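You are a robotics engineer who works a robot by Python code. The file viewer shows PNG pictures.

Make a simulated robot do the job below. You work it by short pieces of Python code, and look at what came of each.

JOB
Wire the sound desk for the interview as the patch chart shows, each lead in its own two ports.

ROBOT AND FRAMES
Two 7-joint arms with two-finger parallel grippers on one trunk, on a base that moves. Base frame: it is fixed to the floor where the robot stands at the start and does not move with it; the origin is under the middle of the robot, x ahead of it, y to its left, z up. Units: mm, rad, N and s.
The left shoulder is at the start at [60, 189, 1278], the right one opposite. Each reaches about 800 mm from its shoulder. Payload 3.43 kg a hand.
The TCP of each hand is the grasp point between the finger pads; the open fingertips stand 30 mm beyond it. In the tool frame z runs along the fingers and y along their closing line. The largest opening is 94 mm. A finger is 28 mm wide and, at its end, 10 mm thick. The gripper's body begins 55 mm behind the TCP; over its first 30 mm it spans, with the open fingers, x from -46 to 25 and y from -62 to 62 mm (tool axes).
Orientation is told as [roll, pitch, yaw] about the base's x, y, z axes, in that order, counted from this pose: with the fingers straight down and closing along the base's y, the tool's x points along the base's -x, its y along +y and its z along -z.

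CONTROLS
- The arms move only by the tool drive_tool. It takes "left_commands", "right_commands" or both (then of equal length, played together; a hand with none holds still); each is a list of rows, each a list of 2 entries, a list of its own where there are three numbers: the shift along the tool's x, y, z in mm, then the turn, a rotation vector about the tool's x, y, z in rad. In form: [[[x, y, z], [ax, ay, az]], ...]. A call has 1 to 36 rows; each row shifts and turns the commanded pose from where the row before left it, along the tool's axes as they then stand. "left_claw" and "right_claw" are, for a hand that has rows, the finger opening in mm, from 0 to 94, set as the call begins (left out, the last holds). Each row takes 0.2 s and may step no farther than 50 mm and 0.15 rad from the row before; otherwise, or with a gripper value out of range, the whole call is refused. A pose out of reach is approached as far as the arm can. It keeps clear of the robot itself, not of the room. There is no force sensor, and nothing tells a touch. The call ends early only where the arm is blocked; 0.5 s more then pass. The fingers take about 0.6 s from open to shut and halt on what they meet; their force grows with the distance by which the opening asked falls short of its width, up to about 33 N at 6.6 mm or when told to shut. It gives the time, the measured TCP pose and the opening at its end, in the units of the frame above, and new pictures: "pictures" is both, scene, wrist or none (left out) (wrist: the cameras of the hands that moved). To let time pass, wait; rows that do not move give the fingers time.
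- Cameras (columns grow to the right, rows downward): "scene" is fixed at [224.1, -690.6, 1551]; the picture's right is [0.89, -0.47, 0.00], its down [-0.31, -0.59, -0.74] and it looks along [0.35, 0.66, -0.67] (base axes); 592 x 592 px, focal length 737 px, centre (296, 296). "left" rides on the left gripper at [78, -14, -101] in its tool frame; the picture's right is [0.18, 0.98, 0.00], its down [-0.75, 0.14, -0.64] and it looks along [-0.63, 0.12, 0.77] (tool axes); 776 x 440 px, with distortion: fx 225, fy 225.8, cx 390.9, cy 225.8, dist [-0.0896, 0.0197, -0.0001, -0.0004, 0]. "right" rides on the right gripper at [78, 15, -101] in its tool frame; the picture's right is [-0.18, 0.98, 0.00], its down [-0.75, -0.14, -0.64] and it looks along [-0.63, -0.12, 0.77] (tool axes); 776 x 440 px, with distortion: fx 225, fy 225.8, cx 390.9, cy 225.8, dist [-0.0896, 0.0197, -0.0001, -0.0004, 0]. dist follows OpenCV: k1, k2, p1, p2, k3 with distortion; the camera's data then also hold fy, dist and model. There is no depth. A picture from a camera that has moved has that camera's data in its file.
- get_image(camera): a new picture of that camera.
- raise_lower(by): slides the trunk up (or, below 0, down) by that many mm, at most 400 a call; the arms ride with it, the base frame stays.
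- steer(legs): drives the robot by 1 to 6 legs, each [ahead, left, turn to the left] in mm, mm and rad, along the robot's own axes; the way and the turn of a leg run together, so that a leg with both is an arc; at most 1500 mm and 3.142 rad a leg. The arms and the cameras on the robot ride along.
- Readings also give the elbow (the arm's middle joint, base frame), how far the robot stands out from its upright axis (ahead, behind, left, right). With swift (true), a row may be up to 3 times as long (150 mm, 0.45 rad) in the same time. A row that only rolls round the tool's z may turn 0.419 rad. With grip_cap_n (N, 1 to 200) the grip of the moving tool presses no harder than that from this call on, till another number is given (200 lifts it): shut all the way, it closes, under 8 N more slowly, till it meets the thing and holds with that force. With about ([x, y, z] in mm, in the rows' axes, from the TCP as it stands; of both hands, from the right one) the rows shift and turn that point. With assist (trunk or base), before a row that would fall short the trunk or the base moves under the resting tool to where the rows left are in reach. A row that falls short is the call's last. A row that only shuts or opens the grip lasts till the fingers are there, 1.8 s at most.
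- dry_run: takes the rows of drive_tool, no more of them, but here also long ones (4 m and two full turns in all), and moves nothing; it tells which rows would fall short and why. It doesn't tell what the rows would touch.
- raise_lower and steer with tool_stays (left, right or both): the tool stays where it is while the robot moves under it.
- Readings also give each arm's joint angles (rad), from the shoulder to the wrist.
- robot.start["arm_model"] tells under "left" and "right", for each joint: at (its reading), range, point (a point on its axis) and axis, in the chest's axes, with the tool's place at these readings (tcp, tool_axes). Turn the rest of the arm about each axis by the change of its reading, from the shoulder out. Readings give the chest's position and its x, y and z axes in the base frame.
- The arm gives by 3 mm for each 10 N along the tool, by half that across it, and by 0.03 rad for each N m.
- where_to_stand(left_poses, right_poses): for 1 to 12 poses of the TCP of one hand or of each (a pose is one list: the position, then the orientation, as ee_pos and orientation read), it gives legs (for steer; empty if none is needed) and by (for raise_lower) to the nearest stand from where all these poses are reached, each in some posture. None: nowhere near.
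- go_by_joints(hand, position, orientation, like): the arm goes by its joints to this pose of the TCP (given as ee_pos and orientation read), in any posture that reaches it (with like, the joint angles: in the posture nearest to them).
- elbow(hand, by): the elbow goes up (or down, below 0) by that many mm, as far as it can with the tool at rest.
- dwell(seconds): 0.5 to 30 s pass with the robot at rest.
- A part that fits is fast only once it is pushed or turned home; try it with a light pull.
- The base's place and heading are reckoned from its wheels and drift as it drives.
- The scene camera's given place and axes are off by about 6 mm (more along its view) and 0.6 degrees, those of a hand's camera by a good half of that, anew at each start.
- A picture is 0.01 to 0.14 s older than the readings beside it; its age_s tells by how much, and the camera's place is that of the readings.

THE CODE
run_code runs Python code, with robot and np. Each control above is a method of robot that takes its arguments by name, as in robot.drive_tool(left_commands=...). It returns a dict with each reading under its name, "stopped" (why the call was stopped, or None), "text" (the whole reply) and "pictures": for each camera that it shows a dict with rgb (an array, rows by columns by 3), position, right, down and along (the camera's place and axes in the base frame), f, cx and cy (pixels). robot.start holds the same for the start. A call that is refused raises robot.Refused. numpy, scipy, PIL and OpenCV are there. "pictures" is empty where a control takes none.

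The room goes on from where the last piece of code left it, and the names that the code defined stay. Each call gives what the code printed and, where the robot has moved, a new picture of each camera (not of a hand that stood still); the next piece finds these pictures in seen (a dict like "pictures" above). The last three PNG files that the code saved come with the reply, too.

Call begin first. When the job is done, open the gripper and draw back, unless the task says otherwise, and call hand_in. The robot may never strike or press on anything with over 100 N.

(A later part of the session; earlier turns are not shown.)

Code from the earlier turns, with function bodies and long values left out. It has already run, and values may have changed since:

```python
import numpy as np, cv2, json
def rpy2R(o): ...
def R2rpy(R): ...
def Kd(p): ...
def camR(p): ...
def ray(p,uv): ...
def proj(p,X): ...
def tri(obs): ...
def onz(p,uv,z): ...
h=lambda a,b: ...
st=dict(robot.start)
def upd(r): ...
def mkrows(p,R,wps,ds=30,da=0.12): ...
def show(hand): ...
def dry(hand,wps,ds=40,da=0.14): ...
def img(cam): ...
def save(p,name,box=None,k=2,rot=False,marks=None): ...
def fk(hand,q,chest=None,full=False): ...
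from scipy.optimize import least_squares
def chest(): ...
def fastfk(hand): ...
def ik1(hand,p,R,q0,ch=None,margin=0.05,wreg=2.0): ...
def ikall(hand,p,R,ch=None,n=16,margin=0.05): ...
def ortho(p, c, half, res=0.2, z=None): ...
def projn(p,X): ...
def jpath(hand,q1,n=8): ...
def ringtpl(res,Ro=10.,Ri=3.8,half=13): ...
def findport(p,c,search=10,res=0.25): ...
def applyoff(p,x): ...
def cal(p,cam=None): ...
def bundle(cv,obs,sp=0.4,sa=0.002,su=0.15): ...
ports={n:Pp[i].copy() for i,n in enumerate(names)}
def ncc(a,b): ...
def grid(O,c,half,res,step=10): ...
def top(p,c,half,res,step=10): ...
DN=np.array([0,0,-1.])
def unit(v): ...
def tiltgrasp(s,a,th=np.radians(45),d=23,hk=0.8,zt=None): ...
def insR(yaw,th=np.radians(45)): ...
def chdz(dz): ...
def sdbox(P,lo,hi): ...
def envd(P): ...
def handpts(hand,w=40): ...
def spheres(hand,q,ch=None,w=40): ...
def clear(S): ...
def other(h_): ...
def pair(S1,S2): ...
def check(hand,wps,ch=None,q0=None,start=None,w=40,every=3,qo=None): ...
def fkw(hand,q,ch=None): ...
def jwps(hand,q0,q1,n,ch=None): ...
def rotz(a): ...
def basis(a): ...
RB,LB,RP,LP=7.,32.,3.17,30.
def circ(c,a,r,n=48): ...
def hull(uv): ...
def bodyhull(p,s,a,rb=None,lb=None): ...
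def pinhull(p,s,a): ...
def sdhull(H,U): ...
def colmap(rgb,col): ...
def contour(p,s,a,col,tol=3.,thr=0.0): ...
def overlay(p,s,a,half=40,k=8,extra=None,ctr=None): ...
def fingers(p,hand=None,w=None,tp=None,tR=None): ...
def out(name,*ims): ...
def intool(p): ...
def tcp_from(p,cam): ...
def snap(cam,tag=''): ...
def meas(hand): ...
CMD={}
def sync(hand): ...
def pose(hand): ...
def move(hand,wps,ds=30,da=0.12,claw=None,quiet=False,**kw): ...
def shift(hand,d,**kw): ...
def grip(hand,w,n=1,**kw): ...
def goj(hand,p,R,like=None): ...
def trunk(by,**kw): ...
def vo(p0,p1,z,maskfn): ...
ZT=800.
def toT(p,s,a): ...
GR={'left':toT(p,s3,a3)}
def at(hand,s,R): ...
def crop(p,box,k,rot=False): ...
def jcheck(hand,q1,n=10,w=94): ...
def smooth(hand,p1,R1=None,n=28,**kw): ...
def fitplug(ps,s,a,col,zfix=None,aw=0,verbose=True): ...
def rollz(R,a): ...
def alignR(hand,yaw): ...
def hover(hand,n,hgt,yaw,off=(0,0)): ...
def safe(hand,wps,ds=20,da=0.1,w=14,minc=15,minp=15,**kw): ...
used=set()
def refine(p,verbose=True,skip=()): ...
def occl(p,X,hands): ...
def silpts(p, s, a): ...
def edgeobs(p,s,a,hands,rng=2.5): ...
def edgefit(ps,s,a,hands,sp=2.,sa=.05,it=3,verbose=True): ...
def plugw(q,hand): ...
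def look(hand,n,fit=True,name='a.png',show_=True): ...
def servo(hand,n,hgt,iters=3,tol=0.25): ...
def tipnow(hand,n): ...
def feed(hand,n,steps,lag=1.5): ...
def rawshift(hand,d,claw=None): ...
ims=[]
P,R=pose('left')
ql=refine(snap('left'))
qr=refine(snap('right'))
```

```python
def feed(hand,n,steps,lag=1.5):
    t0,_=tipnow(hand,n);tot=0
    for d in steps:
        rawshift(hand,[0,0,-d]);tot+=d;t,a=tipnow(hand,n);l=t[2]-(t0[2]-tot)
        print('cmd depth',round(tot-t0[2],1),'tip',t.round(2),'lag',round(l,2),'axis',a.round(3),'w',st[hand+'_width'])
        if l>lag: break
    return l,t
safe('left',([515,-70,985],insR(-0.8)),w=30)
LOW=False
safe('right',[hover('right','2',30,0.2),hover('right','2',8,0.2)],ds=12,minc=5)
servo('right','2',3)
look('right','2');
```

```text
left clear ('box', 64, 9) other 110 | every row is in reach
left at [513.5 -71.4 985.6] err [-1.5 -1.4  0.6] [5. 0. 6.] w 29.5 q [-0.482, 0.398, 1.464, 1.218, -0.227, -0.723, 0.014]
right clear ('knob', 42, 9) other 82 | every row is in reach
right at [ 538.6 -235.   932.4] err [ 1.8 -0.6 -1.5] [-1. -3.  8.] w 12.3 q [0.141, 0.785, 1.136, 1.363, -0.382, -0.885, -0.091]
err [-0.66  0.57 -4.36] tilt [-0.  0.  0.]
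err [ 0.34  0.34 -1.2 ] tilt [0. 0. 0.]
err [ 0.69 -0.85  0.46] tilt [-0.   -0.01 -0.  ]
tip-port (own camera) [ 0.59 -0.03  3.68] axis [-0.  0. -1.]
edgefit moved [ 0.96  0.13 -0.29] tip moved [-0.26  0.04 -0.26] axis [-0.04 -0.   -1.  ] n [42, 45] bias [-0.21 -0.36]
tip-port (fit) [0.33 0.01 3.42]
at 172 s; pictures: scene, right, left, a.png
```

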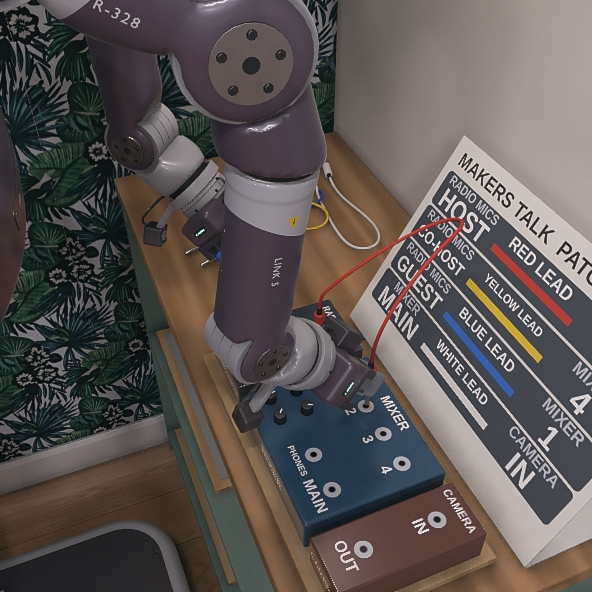

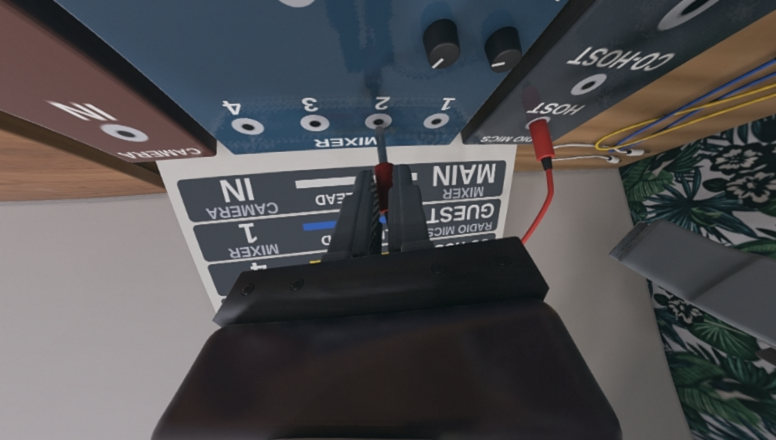

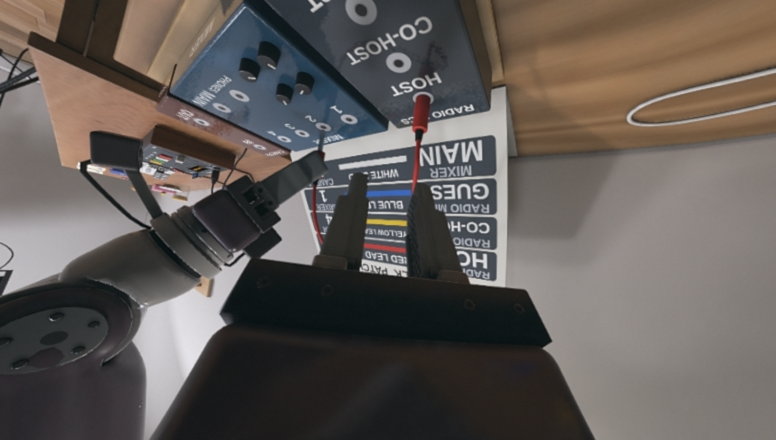

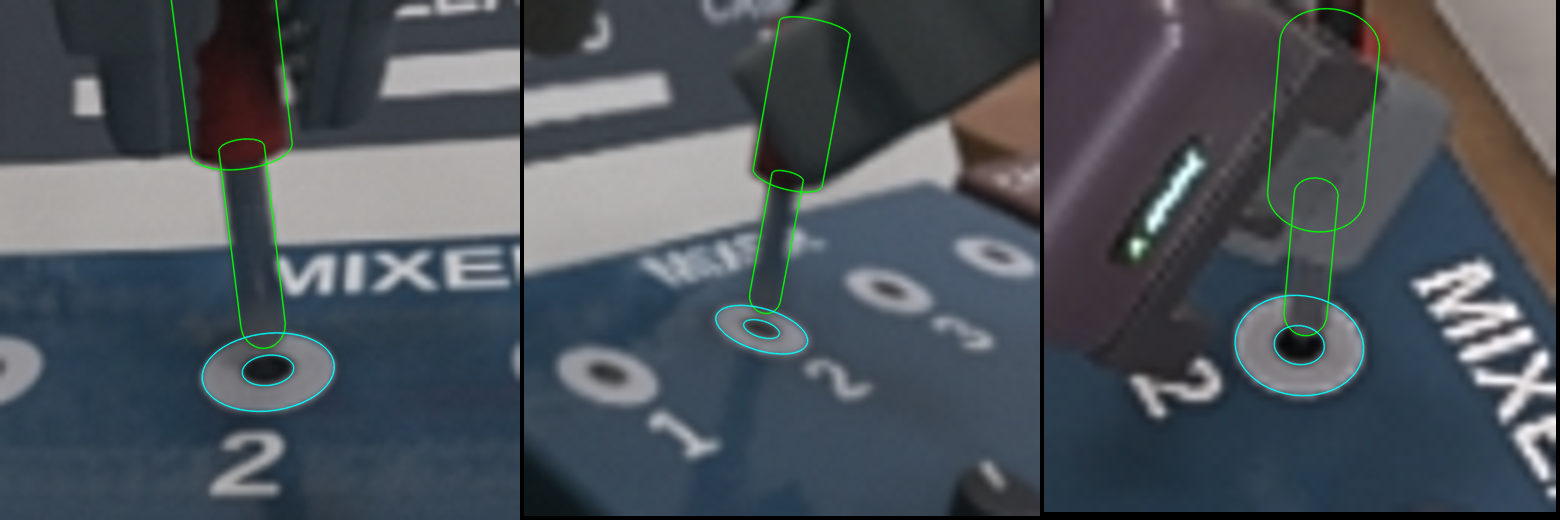

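```python
def setaxis(hand,aT):
    tip=GR[hand][0]+LP*GR[hand][1];aT=unit(aT);GR[hand]=(tip-LP*aT,aT)
setaxis('right',[0.695,0.005,0.719])
servo('right','2',2,iters=2)
LOW=True
l,t=feed('right','2',[3,3,4,5],lag=2.5)
look('right','2',fit=False);
```

```text
err [-0.59  0.03 -1.68] tilt [ 0.01 -0.02  0.  ]
err [0.35 0.6  0.32] tilt [ 0.01 -0.    0.  ]
cmd depth 1.3 tip [ 0.75  0.09 -0.75] lag 0.55 axis [ 0.  0. -1.] w 12.3
cmd depth 4.3 tip [-0.    0.18 -4.13] lag 0.17 axis [ 0.  0. -1.] w 12.3
cmd depth 8.3 tip [ 0.12  0.08 -8.08] lag 0.23 axis [ 0.  0. -1.] w 12.3
cmd depth 13.3 tip [  0.09   0.12 -11.93] lag 1.37 axis [ 0.01  0.01 -1.  ] w 12.3
tip-port (own camera) [  0.09   0.12 -11.93] axis [ 0.01  0.   -1.  ]
at 175 s; pictures: scene, right, a.png
```

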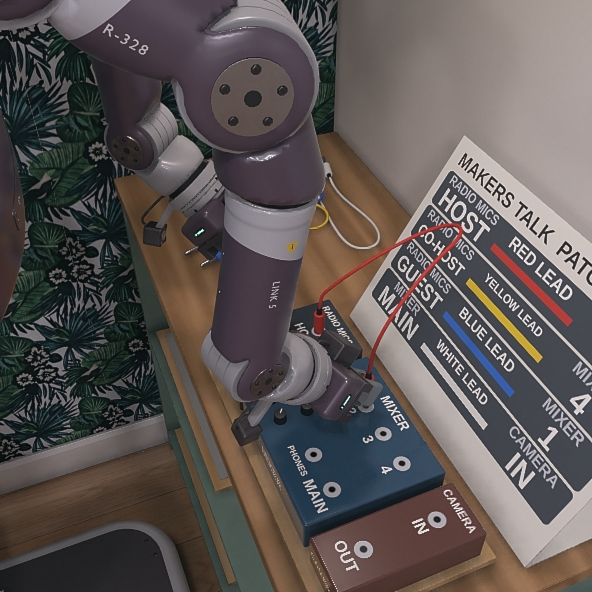

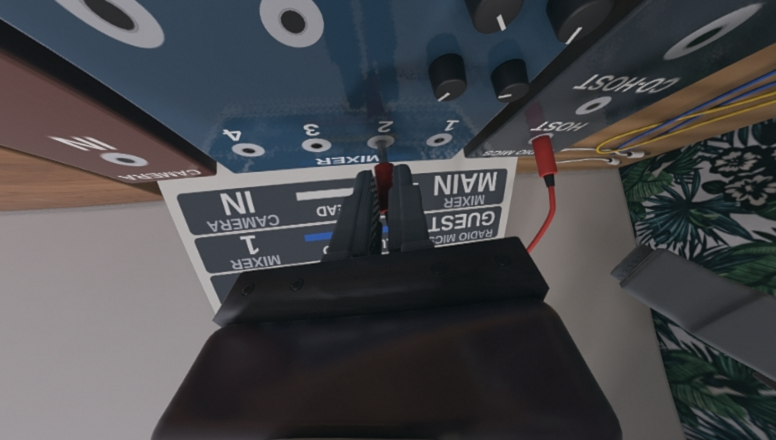

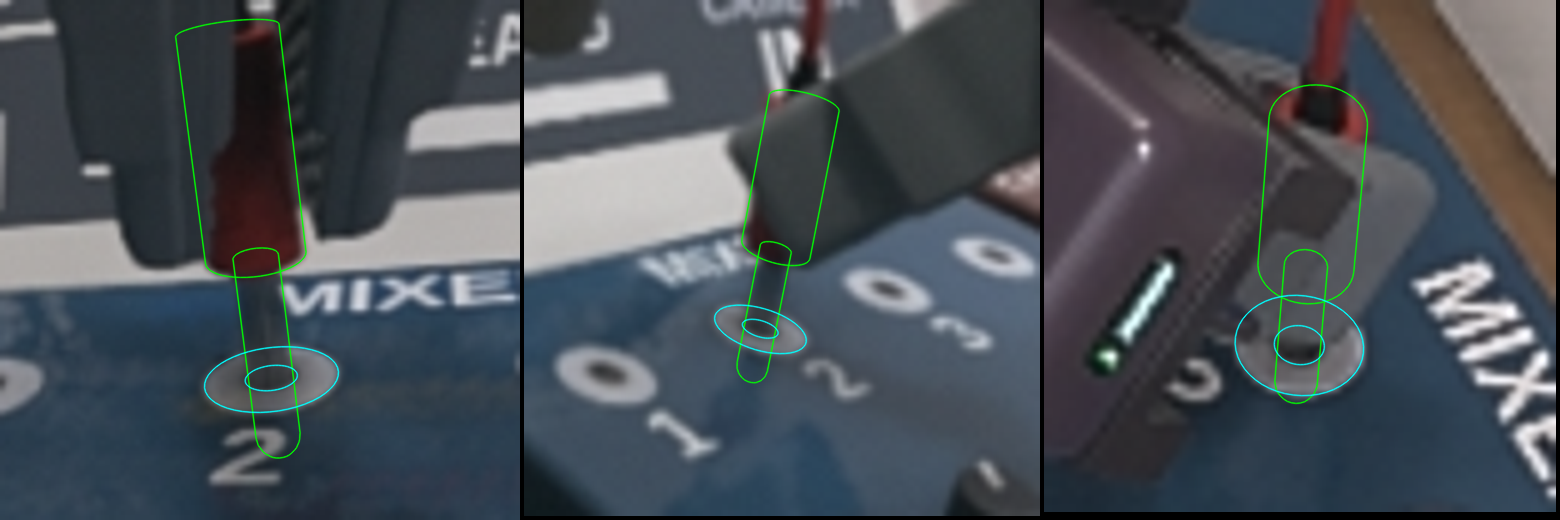

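```python
def home(hand,n,depth):
    # depth: commanded depth of the tip so far
    while depth<35.9:
        d=min(4 if depth<28 else 2,36-depth);rawshift(hand,[0,0,-d]);depth+=d;t,a=tipnow(hand,n)
        print('cmd',round(depth,1),'tip',t.round(2),'lag',round(depth+t[2],1))
        if depth+t[2]>7: break
    return depth,t
def pulltest(hand,n,depth,t):
    d=depth+t[2];rawshift(hand,[0,0,d/2]);rawshift(hand,[0,0,d/2]);t0=tipnow(hand,n)[0];rawshift(hand,[0,0,1.6]);t1=tipnow(hand,n)[0]
    rawshift(hand,[0,0,-4.6]);t2=tipnow(hand,n)[0];rawshift(hand,[0,0,2.8]);t3=tipnow(hand,n)[0]
    print('unloaded',t0.round(2),'pulled',t1.round(2),'pressed',t2.round(2),'rest',t3.round(2))
def release(hand,n,back=60,w=28):
    grip(hand,w);sync(hand);used.add(n)
    P,R=pose(hand);move(hand,(P-back*R[:,2],R),ds=12)
    qs_=[refine(snap(c)) for c in(hand,other(hand))];c=ports[n]+[0,0,15]
    ims=[overlay(q,ports[n],DN,45,6,ctr=c)[::-1,::-1] for q in qs_ if 0<projn(q,c)[0][0]<776 and 0<projn(q,c)[0][1]<440]
    out('a.png',*ims,overlay(cal(snap('scene')),ports[n],DN,34,8,ctr=c))
dep,t=home('right','2',13.3)
if t[2]<-29:
    pulltest('right','2',dep,t);release('right','2')
else: look('right','2',fit=False)
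```

```text
cmd 17.3 tip [  0.13   0.01 -16.15] lag 1.2
cmd 21.3 tip [  0.15   0.03 -18.78] lag 2.5
cmd 25.3 tip [ -0.13   0.09 -21.88] lag 3.4
cmd 29.3 tip [  0.01   0.08 -26.42] lag 2.9
cmd 31.3 tip [ -0.02   0.09 -27.62] lag 3.7
cmd 33.3 tip [ -0.02   0.08 -29.74] lag 3.6
cmd 35.3 tip [  0.03   0.07 -29.92] lag 5.4
cmd 36.0 tip [  0.07   0.08 -29.92] lag 6.1
unloaded [ -0.08   0.06 -29.89] pulled [ -0.07   0.05 -29.88] pressed [  0.01   0.09 -29.9 ] rest [ -0.12   0.08 -29.89]
right width 27.6 None
right at [ 495.7 -243.2  938.6] err [ 0.1  0.4 -0. ] [-0. -0.  0.] w 27.6 q [0.239, 0.742, 1.22, 1.442, -0.44, -1.009, -0.166]
right ['COHOST', 'GUEST', '1', '3', '4', 'MAIN', 'IN', 'PH'] [-0.   0.  -1.1 -1.   1.3  1.9] rms 0.09
left ['COHOST', '1', '3', '4', 'MAIN', 'OUT', 'PH'] [-0.2 -0.5 -0.7 -0.6 -0.1  0.4] rms 0.06
at 184 s; pictures: scene, right, a.png
```

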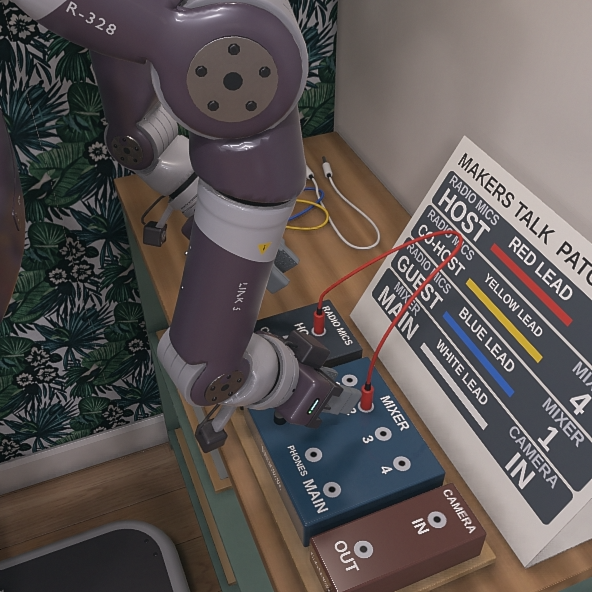

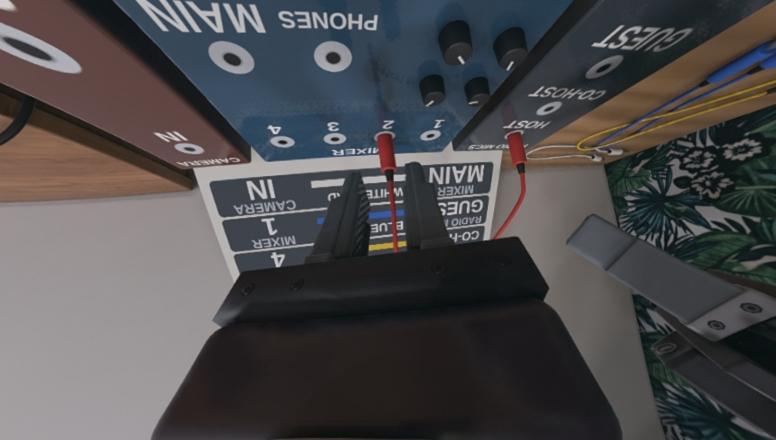

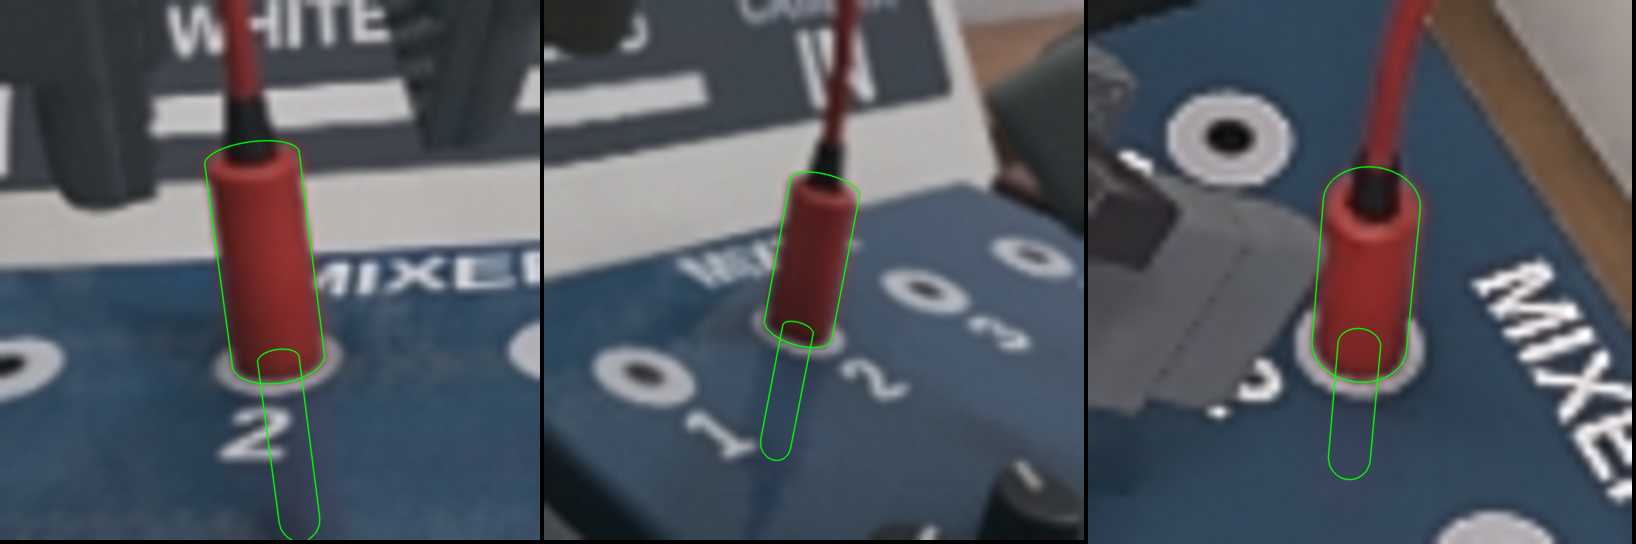

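```python
P,R=pose('right');safe('right',[(P+[-20,-10,70],R),([470,-380,1130],insR(-0.2))],w=30,ds=30)
P,R=pose('left');safe('left',[(P+[-10,40,30],R),([560,150,1030],insR(-0.2))],w=30,ds=30)
q0=np.array(st['left_joint angles'])
pg,Rg=tiltgrasp((576,370),(-.6,.8));print(R2rpy(Rg),ikall('left',pg+[0,0,170],Rg,n=10))
qb=np.array([0.0,0.5,0.9,1.3,1.3,-0.8,1.3]);qc=ik1('left',pg+[0,-20,200],Rg,np.array([0.2,0.8,0.8,0.8,2.4,-1.2,2.55]))[0]
wps=jwps('left',q0,qb,4)+jwps('left',qb,qc,4)
check('left',wps,every=4,w=32);dry('left',wps)
```

```text
right clear ('knob', 51, 9) other 110 | every row is in reach
right at [ 469.1 -378.7 1130.4] err [-0.9  1.3  0.4] [-1. -2. -0.] w 27.6 q [0.623, 0.054, 0.979, 2.028, -0.56, -0.717, 0.059]
left clear ('box', 106, 6) other 213 | every row is in reach
left at [ 558.6  149.1 1029.4] err [-1.4 -0.9 -0.6] [-6.  0.  1.] w 29.5 q [0.133, 0.169, 1.477, 1.492, -0.243, -0.782, 0.01]
[ 0.    0.79 -0.93] [array([ 0.21,  1.18,  0.5 ,  0.82,  2.43, -1.21,  2.56])]
3 [ 594.  175. 1047.] [ 0.12  0.18  1.44  1.44 -0.04 -0.78  0.2 ] 0.0 ('chart', 178, 6) 243
7 [ 625.  199. 1064.] [ 0.1   0.21  1.4   1.37  0.2  -0.76  0.38] 0.0 ('chart', 197, 8) 243
11 [ 648.  220. 1081.] [ 0.08  0.23  1.36  1.31  0.43 -0.76  0.55] 0.0 ('back', 183, 0) 243
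15 [ 666.  238. 1096.] [ 0.05  0.26  1.32  1.25  0.67 -0.75  0.7 ] 0.0 ('back', 167, 6) 243
19 [ 679.  253. 1109.] [ 0.04  0.3   1.27  1.19  0.91 -0.75  0.86] 0.0 ('back', 156, 6) 243
23 [ 686.  261. 1118.] [ 0.01  0.34  1.22  1.12  1.15 -0.77  1.02] 0.0 ('left', 151, 0) 243
27 [ 691.  266. 1126.] [ 0.    0.37  1.17  1.06  1.39 -0.78  1.17] 0.0 ('back', 135, 33) 243
31 [ 684.  290. 1119.] [ 0.02  0.45  1.16  0.96  1.54 -0.87  1.36] 0.0 ('left', 118, 0) 247
35 [ 675.  312. 1110.] [ 0.04  0.54  1.12  0.87  1.7  -0.95  1.54] 0.0 ('left', 97, 6) 251
39 [ 661.  326. 1098.] [ 0.07  0.63  1.09  0.77  1.86 -1.04  1.72] 0.0 ('left', 85, 6) 257
43 [ 644.  335. 1082.] [ 0.09  0.72  1.05  0.68  2.03 -1.13  1.92] 0.0 ('left', 82, 6) 264
47 [ 623.  338. 1063.] [ 0.13  0.82  1.    0.59  2.21 -1.21  2.14] 0.0 ('left', 81, 9) 273
51 [ 605.  328. 1042.] [ 0.15  0.93  0.93  0.5   2.39 -1.31  2.36] 0.0 ('left', 89, 9) 282
53 [ 597.  323. 1032.] [ 0.17  0.97  0.91  0.47  2.48 -1.34  2.48] 0.0 ('left', 95, 9) 286
worst ('left', 80, 6) ikerr 0.0 other arm 243
40 every row is in reach
at 188 s; pictures: scene, right, left
```

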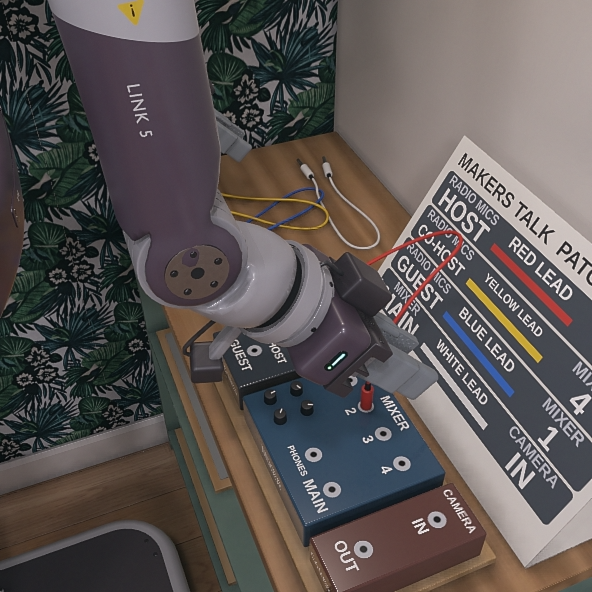

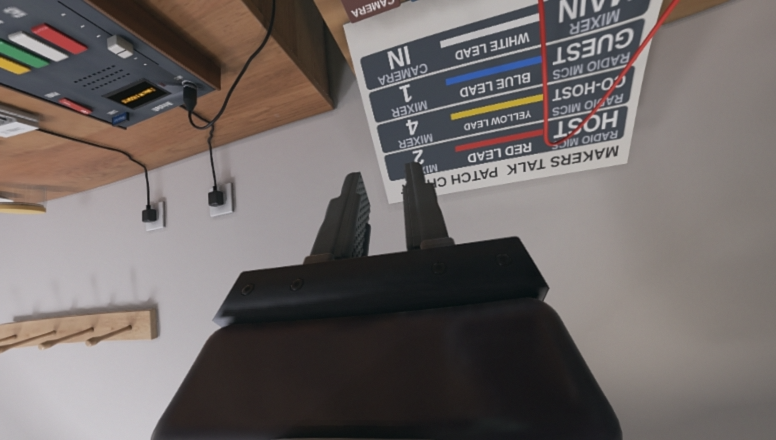

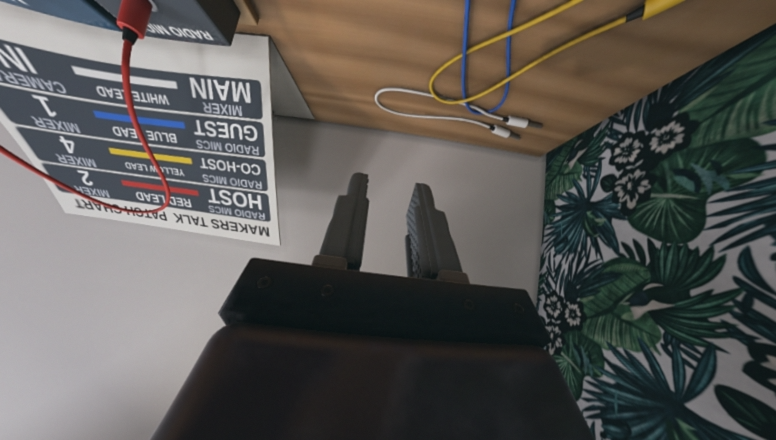

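```python
ok=move('left',wps,ds=35,da=0.13,claw=32)
if ok:
    trunk(-120)
    ok=safe('left',(pg+[0,0,45],Rg),w=32)
p=snap('left');sc=snap('scene')
s,a=fitplug([cal(p)],(576,370,807),(-.6,.8,0),'yellow',zfix=807)
out('a.png',overlay(cal(p),s,a,70,6,fingers(p)))
```

```text
left at [ 595.3  321.9 1030.3] err [-1.3 -0.6 -1.6] [ 1.  1. -1.] w 31.7 q [0.168, 0.915, 0.935, 0.51, 2.484, -1.337, 2.487]
chest [121.0, -11.4, 1204.1] None
left clear ('table', 47, 0) other 289 | every row is in reach
left at [596.8 341.9 877.4] err [ 0.2 -0.7  0.5] [ 2. -3.  1.] w 31.7 q [0.209, 1.058, 0.881, 0.431, 2.457, -1.309, 2.475]
fit [577.69 368.65 807.  ] [-0.65  0.76  0.  ] bias [0.21] med 0.05
at 200 s; pictures: scene, right, left, a.png
```

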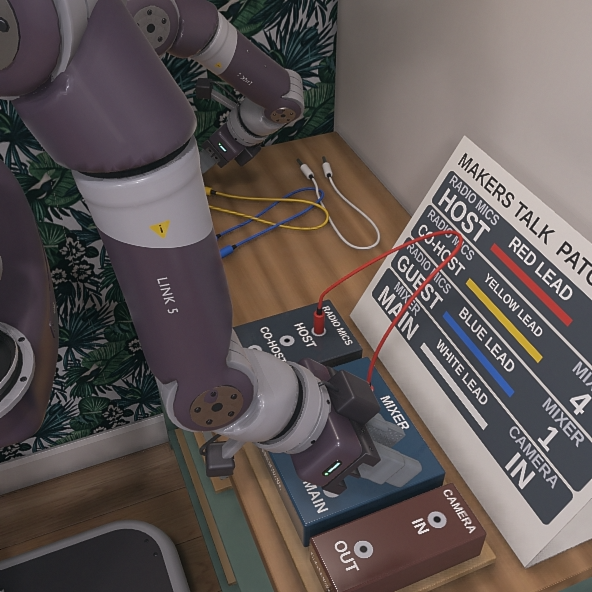

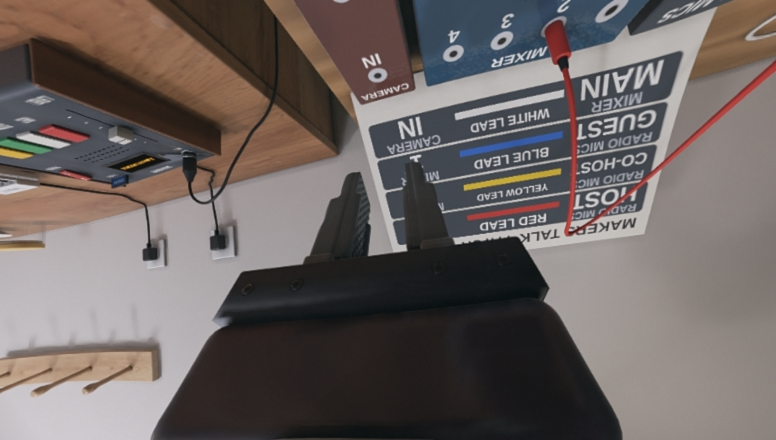

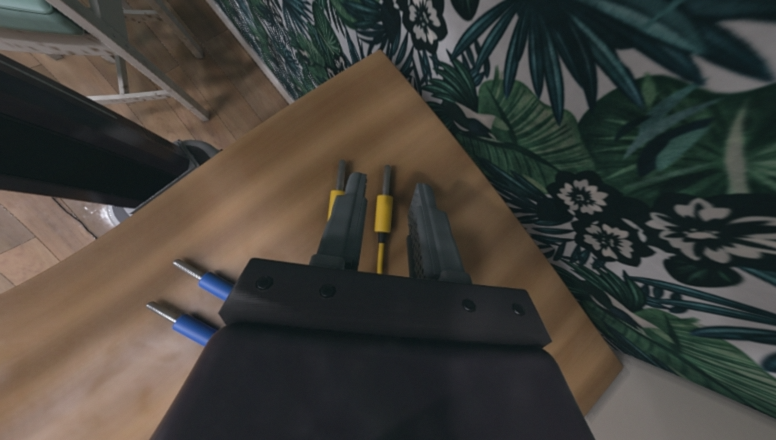

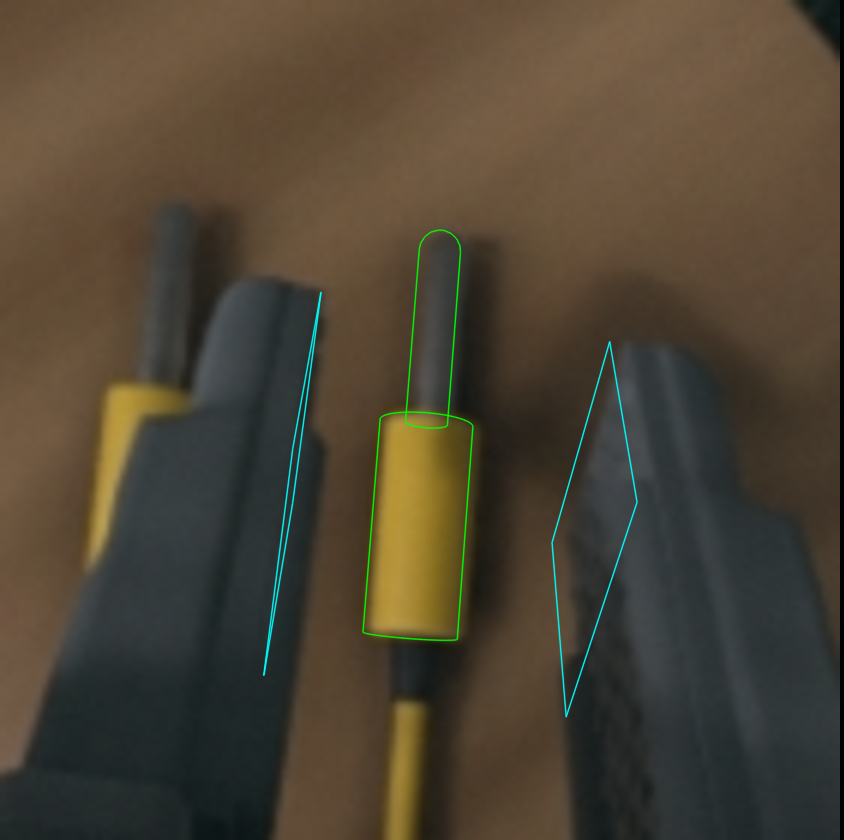

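```python
def flatfit(p,s,a,w):
    q=cal(p);s=np.array(s,float);yaw0=np.arctan2(a[1],a[0]);x=np.zeros(4);HS=[(p['tp'],p['tR'],w)]
    mk=lambda x:(np.array([s[0]+x[0],s[1]+x[1],ZT+RB]),np.array([np.cos(yaw0+x[2]),np.sin(yaw0+x[2]),0]))
    for k in range(4):
        E,n,W=edgeobs(q,*mk(x),HS,3.5 if k==0 else 1.8)
        x=least_squares(lambda x:np.r_[(((E-projn(q,silpts(q,*mk(x))[0]))*n).sum(1)-x[3])*W/.25,x[:2]/3,x[2]/.1,x[3]/.2],x,loss='soft_l1',x_scale=[1,1,.03,.2]).x
    print('flatfit',*mk(x),x[3].round(2));return mk(x)
def pick(s,a,col,dyaw=0,w=32):
    pg,Rg=tiltgrasp(s,rotz(dyaw)@a,hk=0.7)
    move('left',(pg+[0,0,14],Rg),ds=15);p=snap('left')
    if col!='white': s,a=fitplug([cal(p)],s,a,col,zfix=807)
    s,a=flatfit(p,s,a,w);pg,Rg=tiltgrasp(s,rotz(dyaw)@a,hk=0.7)
    P,R=pose('left');off=P-meas('left')[0];off[:2]=(P-p['tp'])[:2]
    move('left',(pg+off+[0,0,6]-0.8*Rg[:,1],Rg),ds=6);move('left',(pg+off-0.8*Rg[:,1],Rg),ds=6)
    p=snap('left');s,a=flatfit(p,s,a,w);sT,aT=toT(p,s,a);print('in tool',sT,aT,'K behind shoulder',(sT-[-14,0,30])@aT,'K z',(meas('left')[0]+Rg@[-14,0,30])[2])
    out('a.png',overlay(cal(p),s,a,60,6,fingers(p)));return s,a
s,a=pick(s,a,'yellow')
```

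```text
left at [599.9 343.  845.6] err [-0.   0.5 -0.2] [ 1. -1.  4.] w 31.7 q [0.22, 1.257, 0.74, 0.349, 2.492, -1.351, 2.485]
fit [577.85 368.69 806.99] [-0.66  0.76  0.  ] bias [-0.36] med 0.09
flatfit [578.74 369.34 807.  ] [-0.65  0.76  0.  ] 0.18
left at [601.1 342.3 837.4] err [-0.5 -0.2 -0.7] [-2. -2.  5.] w 31.7 q [0.22, 1.312, 0.696, 0.326, 2.498, -1.361, 2.484]
left at [602.5 342.3 832.2] err [ 1.  -0.3  0.2] [ 1. -1.  5.] w 31.7 q [0.22, 1.339, 0.679, 0.318, 2.498, -1.361, 2.484]
flatfit [580.15 368.68 807.  ] [-0.65  0.76  0.  ] 0.1
in tool [ 7.08  0.62 42.07] [0.71 0.01 0.71] K behind shoulder 23.44963336448736 K z 801.130308360581
at 203 s; pictures: scene, left, a.png
```

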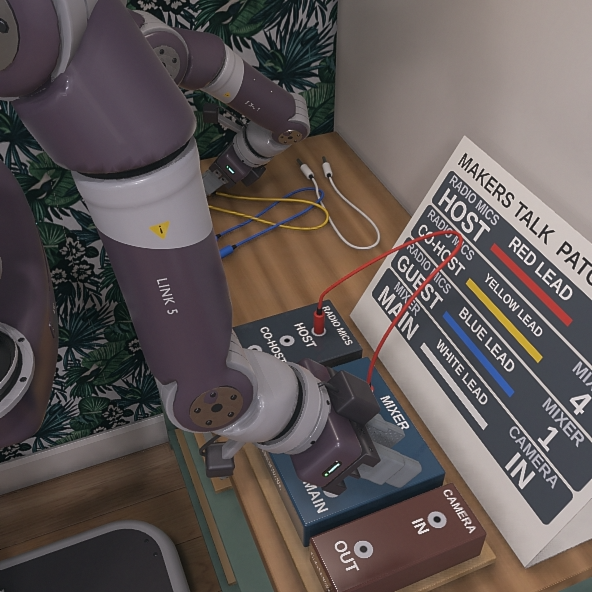

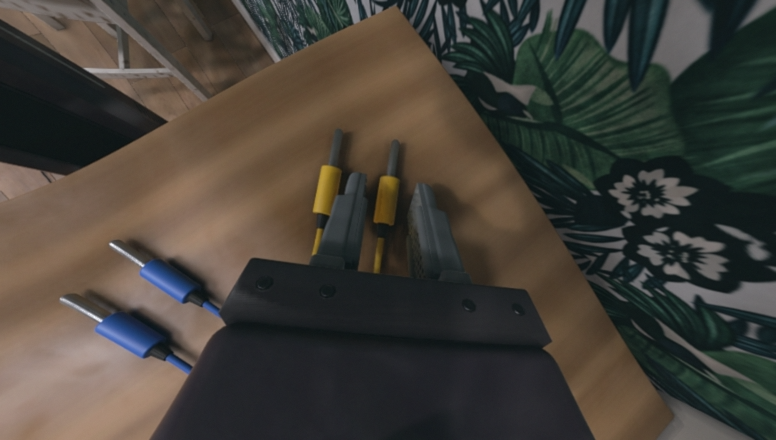

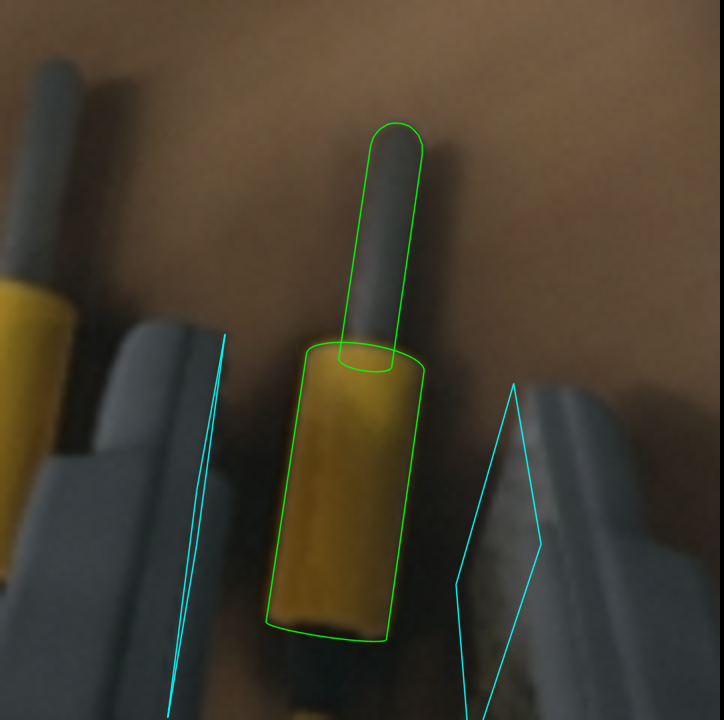

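```python
grip('left',0)
p=snap('left');s,a=flatfit(p,s,a,13);GR['left']=toT(p,s,a);print(GR['left'])
shift('left',[5,-6,50],ds=12)
p=snap('left');out('a.png',overlay(cal(p),*plugw(p,'left'),60,6))
ok=safe('left',[([640,300,950],rpy2R([0,0.785,-1.3])),([700,215,1030],rpy2R([0,0.785,-1.9]))],da=0.08)
save(snap('scene'),'b.png',(150,60,450,340),4)
```

```text
left width 12.6 None
flatfit [580.01 369.09 807.  ] [-0.65  0.76  0.  ] -0.39
(array([ 7.71,  1.37, 42.05]), array([0.71, 0.  , 0.71]))
left at [606.4 336.2 882.2] err [-0.1 -0.3  0.2] [ 1. -0.  5.] w 12.6 q [0.206, 1.143, 0.766, 0.4, 2.508, -1.389, 2.475]
left clear ('table', 66, 3) other 236 | every row is in reach
left at [ 699.6  215.8 1030.1] err [-0.4  0.8  0.1] [ 1. -1.  7.] w 12.3 q [-0.105, 0.463, 1.07, 0.705, 2.19, -1.042, 2.016]
at 208 s; pictures: scene, left, a.png, b.png
```

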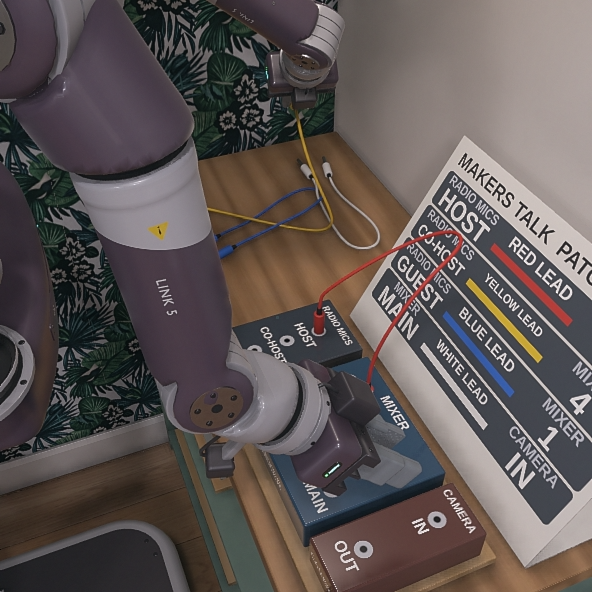

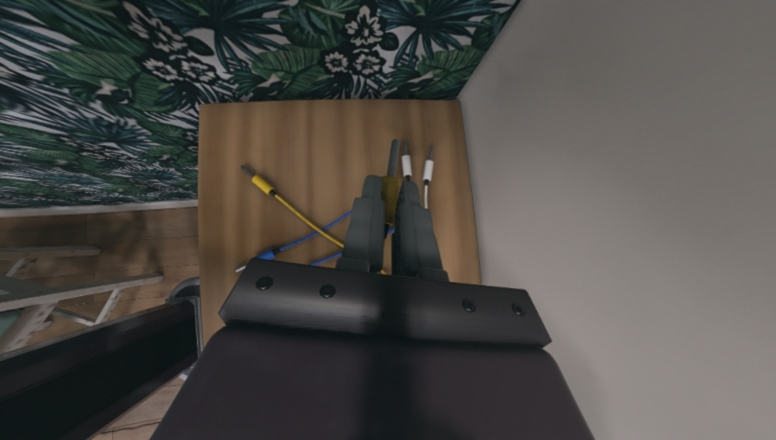

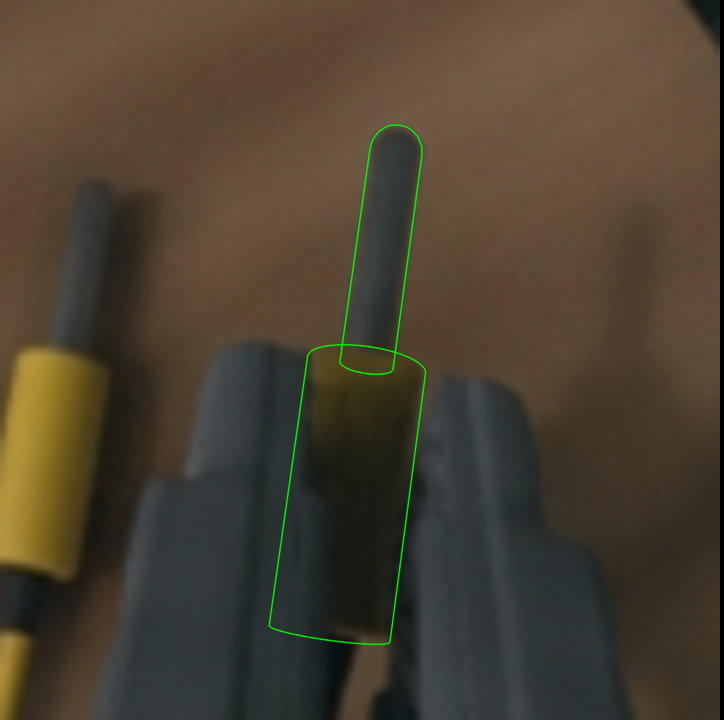

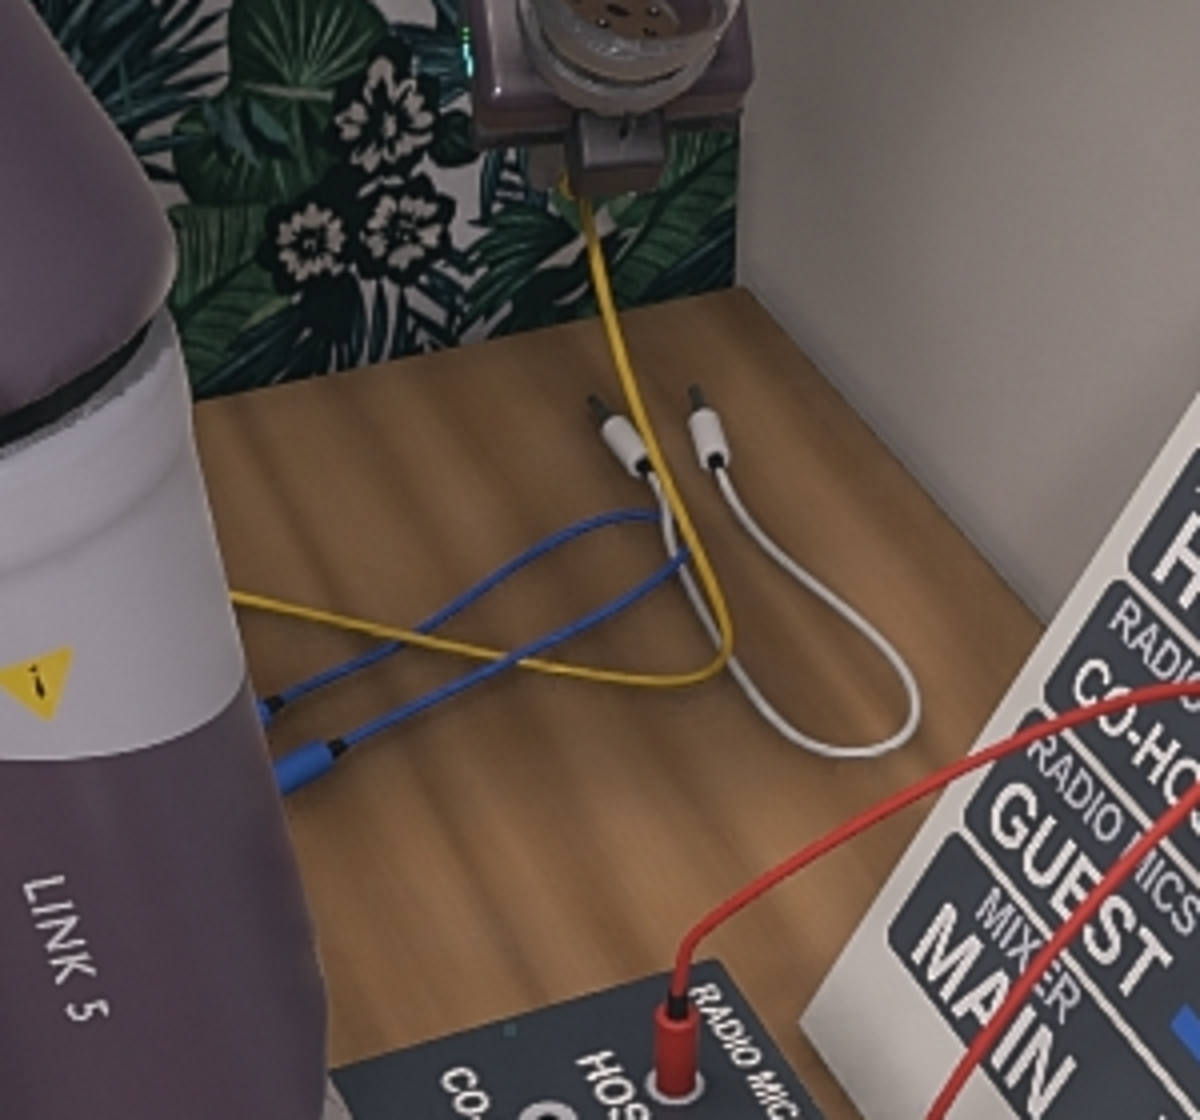

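```python
trunk(110)
safe('right',([490,-190,1000],insR(0.8)),w=30,ds=30,claw=60)
ims=[];ims2=[]
for d in([10,-30,50],[5,-10,60]):
    P,R=pose('left');safe('left',(P+d,R),ds=12);ims.append(crop(snap('scene'),(150,60,420,330),2.7));ims2.append(crop(snap('right'),(380,60,600,230),3.3,True))
out('a.png',*ims);out('b.png',*ims2)
```

```text
chest [121.8, -12.1, 1309.5] None
right clear ('knob', 95, 6) other 238 | every row is in reach
right at [ 489.9 -189.9 1001.2] err [-0.1  0.1  1.2] [-1.  2.  3.] w 59.8 q [0.279, 0.476, 1.08, 1.674, -1.101, -0.822, -0.112]
left clear ('back', 115, 21) other 247 | every row is in reach
left at [ 709.5  184.4 1191.1] err [-1.1 -0.9 -0.1] [ 1.  0. -1.] w 12.3 q [-0.164, 0.442, 0.97, 0.695, 2.26, -1.161, 1.934]
left clear ('back', 109, 21) other 245 | every row is in reach
left at [ 714.6  174.6 1250. ] err [-1.1 -0.7 -1.1] [ 1. -0. -0.] w 12.3 q [-0.18, 0.408, 0.871, 0.688, 2.306, -1.264, 1.831]
at 216 s; pictures: scene, right, left, a.png, b.png
```

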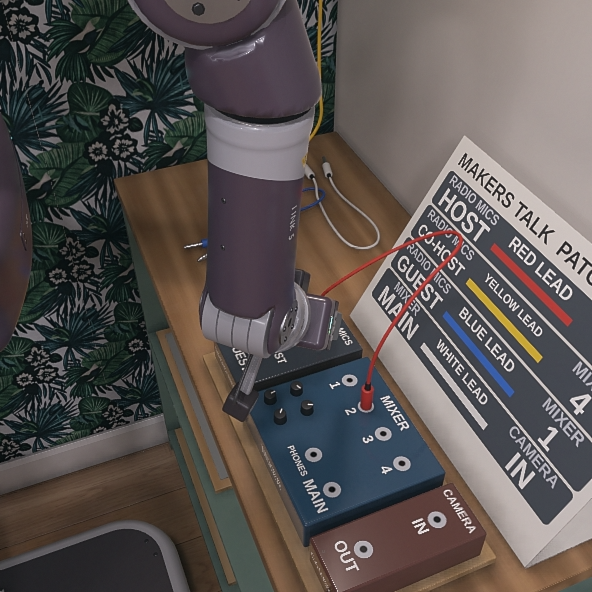

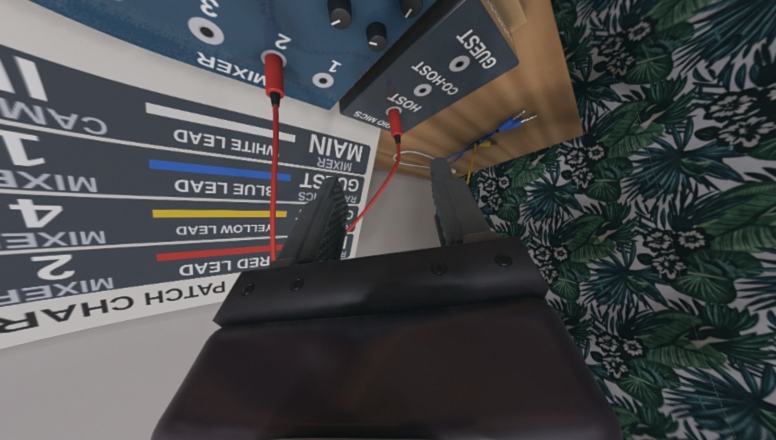

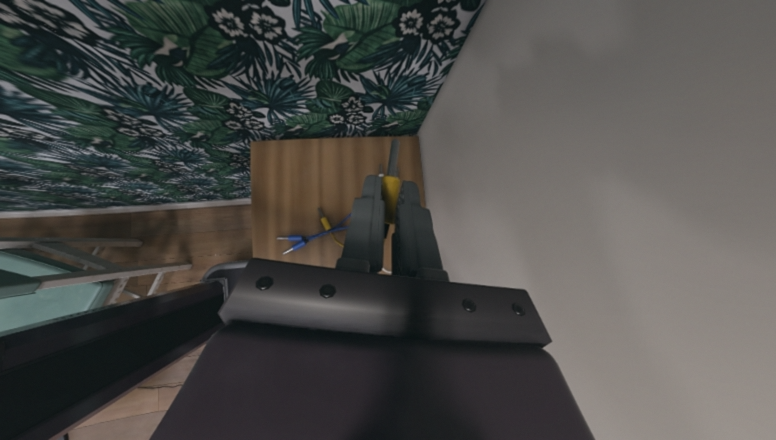

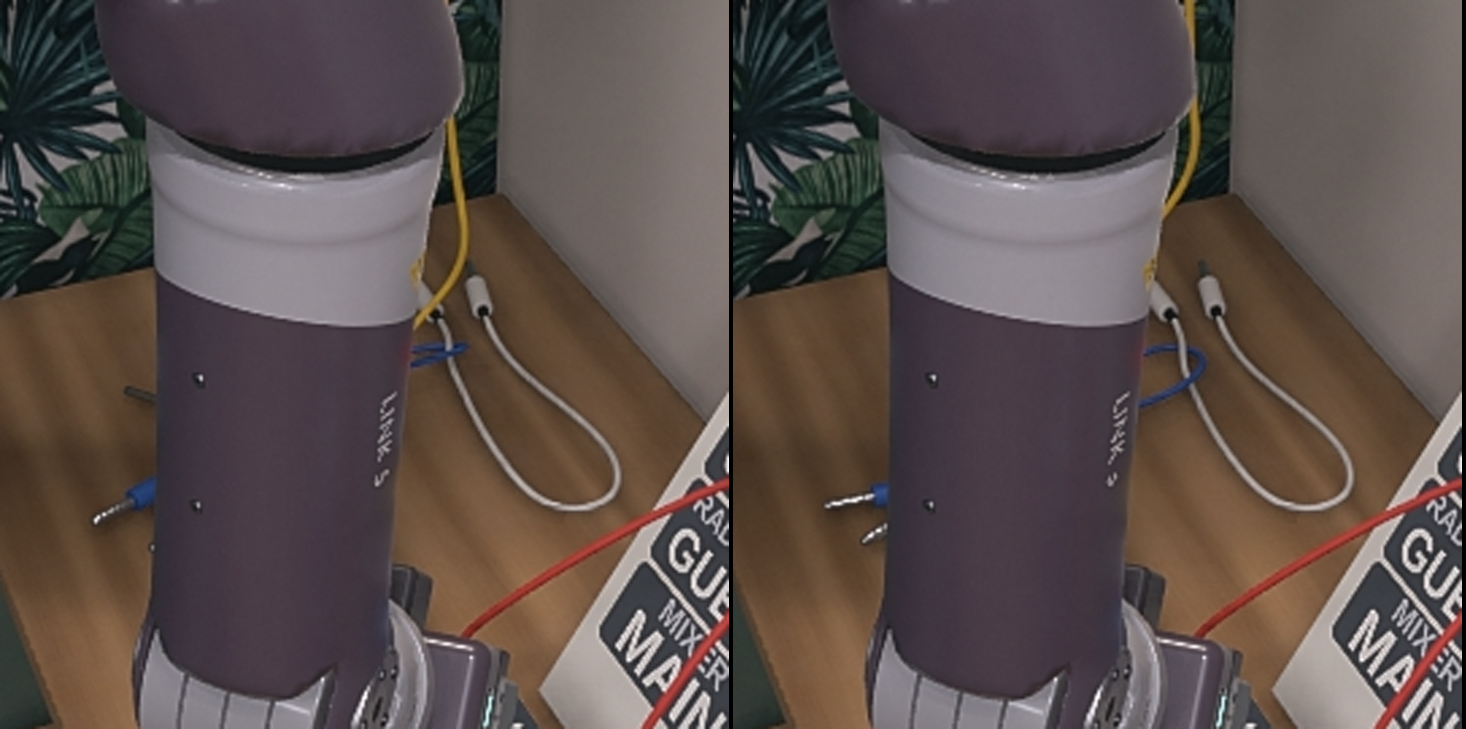

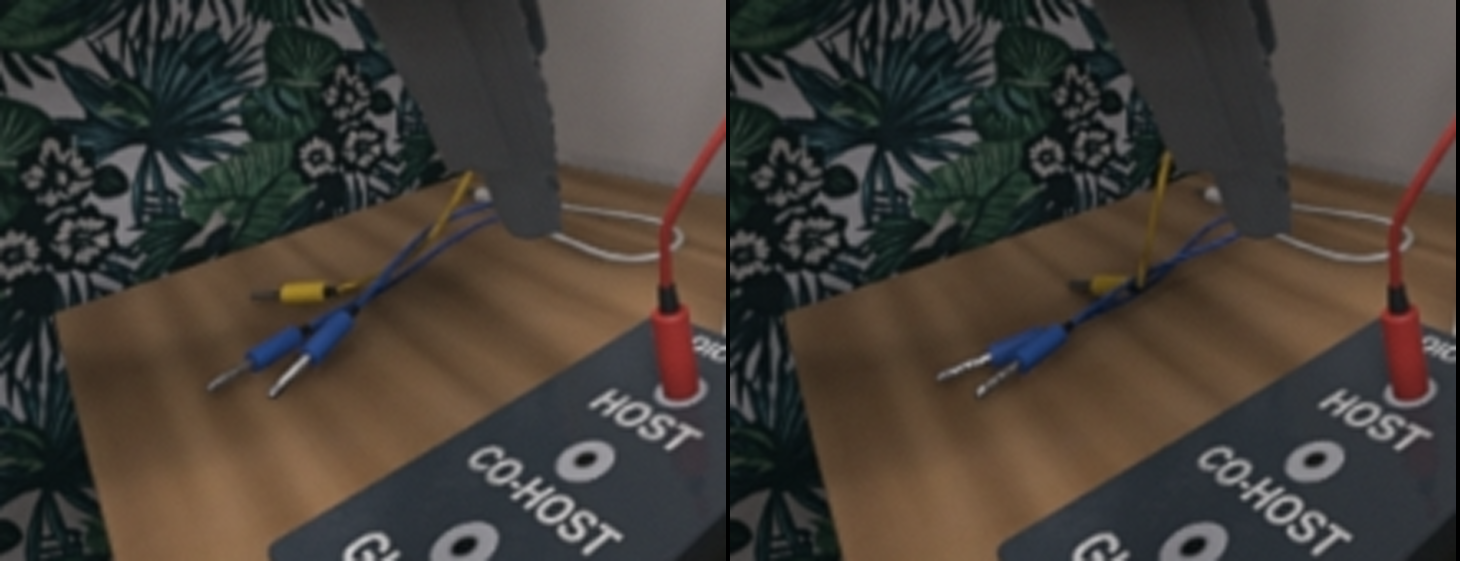

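```python
safe('right',[([480,-70,1000],insR(0.85)),([520,20,945],insR(0.85))],w=70,ds=25,claw=70)
ims=[];ims2=[]
for d in([0,0,0.1],[0,0,35],[0,0,30]):
    P,R=pose('left');safe('left',(P+d,R),ds=10);ims.append(crop(snap('scene'),(200,100,400,300),2.5));ims2.append(crop(snap('right'),(400,50,600,220),2.5,True))
out('a.png',*ims);out('b.png',*ims2)
```

```text
right clear ('box', 72, 6) other 89 | every row is in reach
right at [518.9  19.3 944.9] err [-1.1 -0.7 -0.1] [-3. -2. -2.] w 69.4 q [-0.513, 0.709, 1.084, 1.353, -0.422, -0.789, -0.01]
left clear ('back', 109, 21) other 89 | every row is in reach
left at [ 713.9  175.1 1250.7] err [-1.8 -0.2 -0.5] [-0. -1. -2.] w 12.3 q [-0.183, 0.401, 0.874, 0.689, 2.304, -1.264, 1.834]
left clear ('back', 109, 21) other 93 | every row is in reach
left at [ 713.4  174.7 1284.9] err [-2.2 -0.6 -1.4] [ 1. -0. -0.] w 12.3 q [-0.182, 0.379, 0.822, 0.688, 2.321, -1.316, 1.773]
left clear ('back', 109, 21) other 99 | every row is in reach
left at [ 714.3  174.6 1315.3] err [-1.3 -0.7 -1. ] [-1. -1. -2.] w 12.3 q [-0.182, 0.374, 0.766, 0.674, 2.335, -1.368, 1.716]
at 222 s; pictures: scene, right, left, a.png, b.png
```

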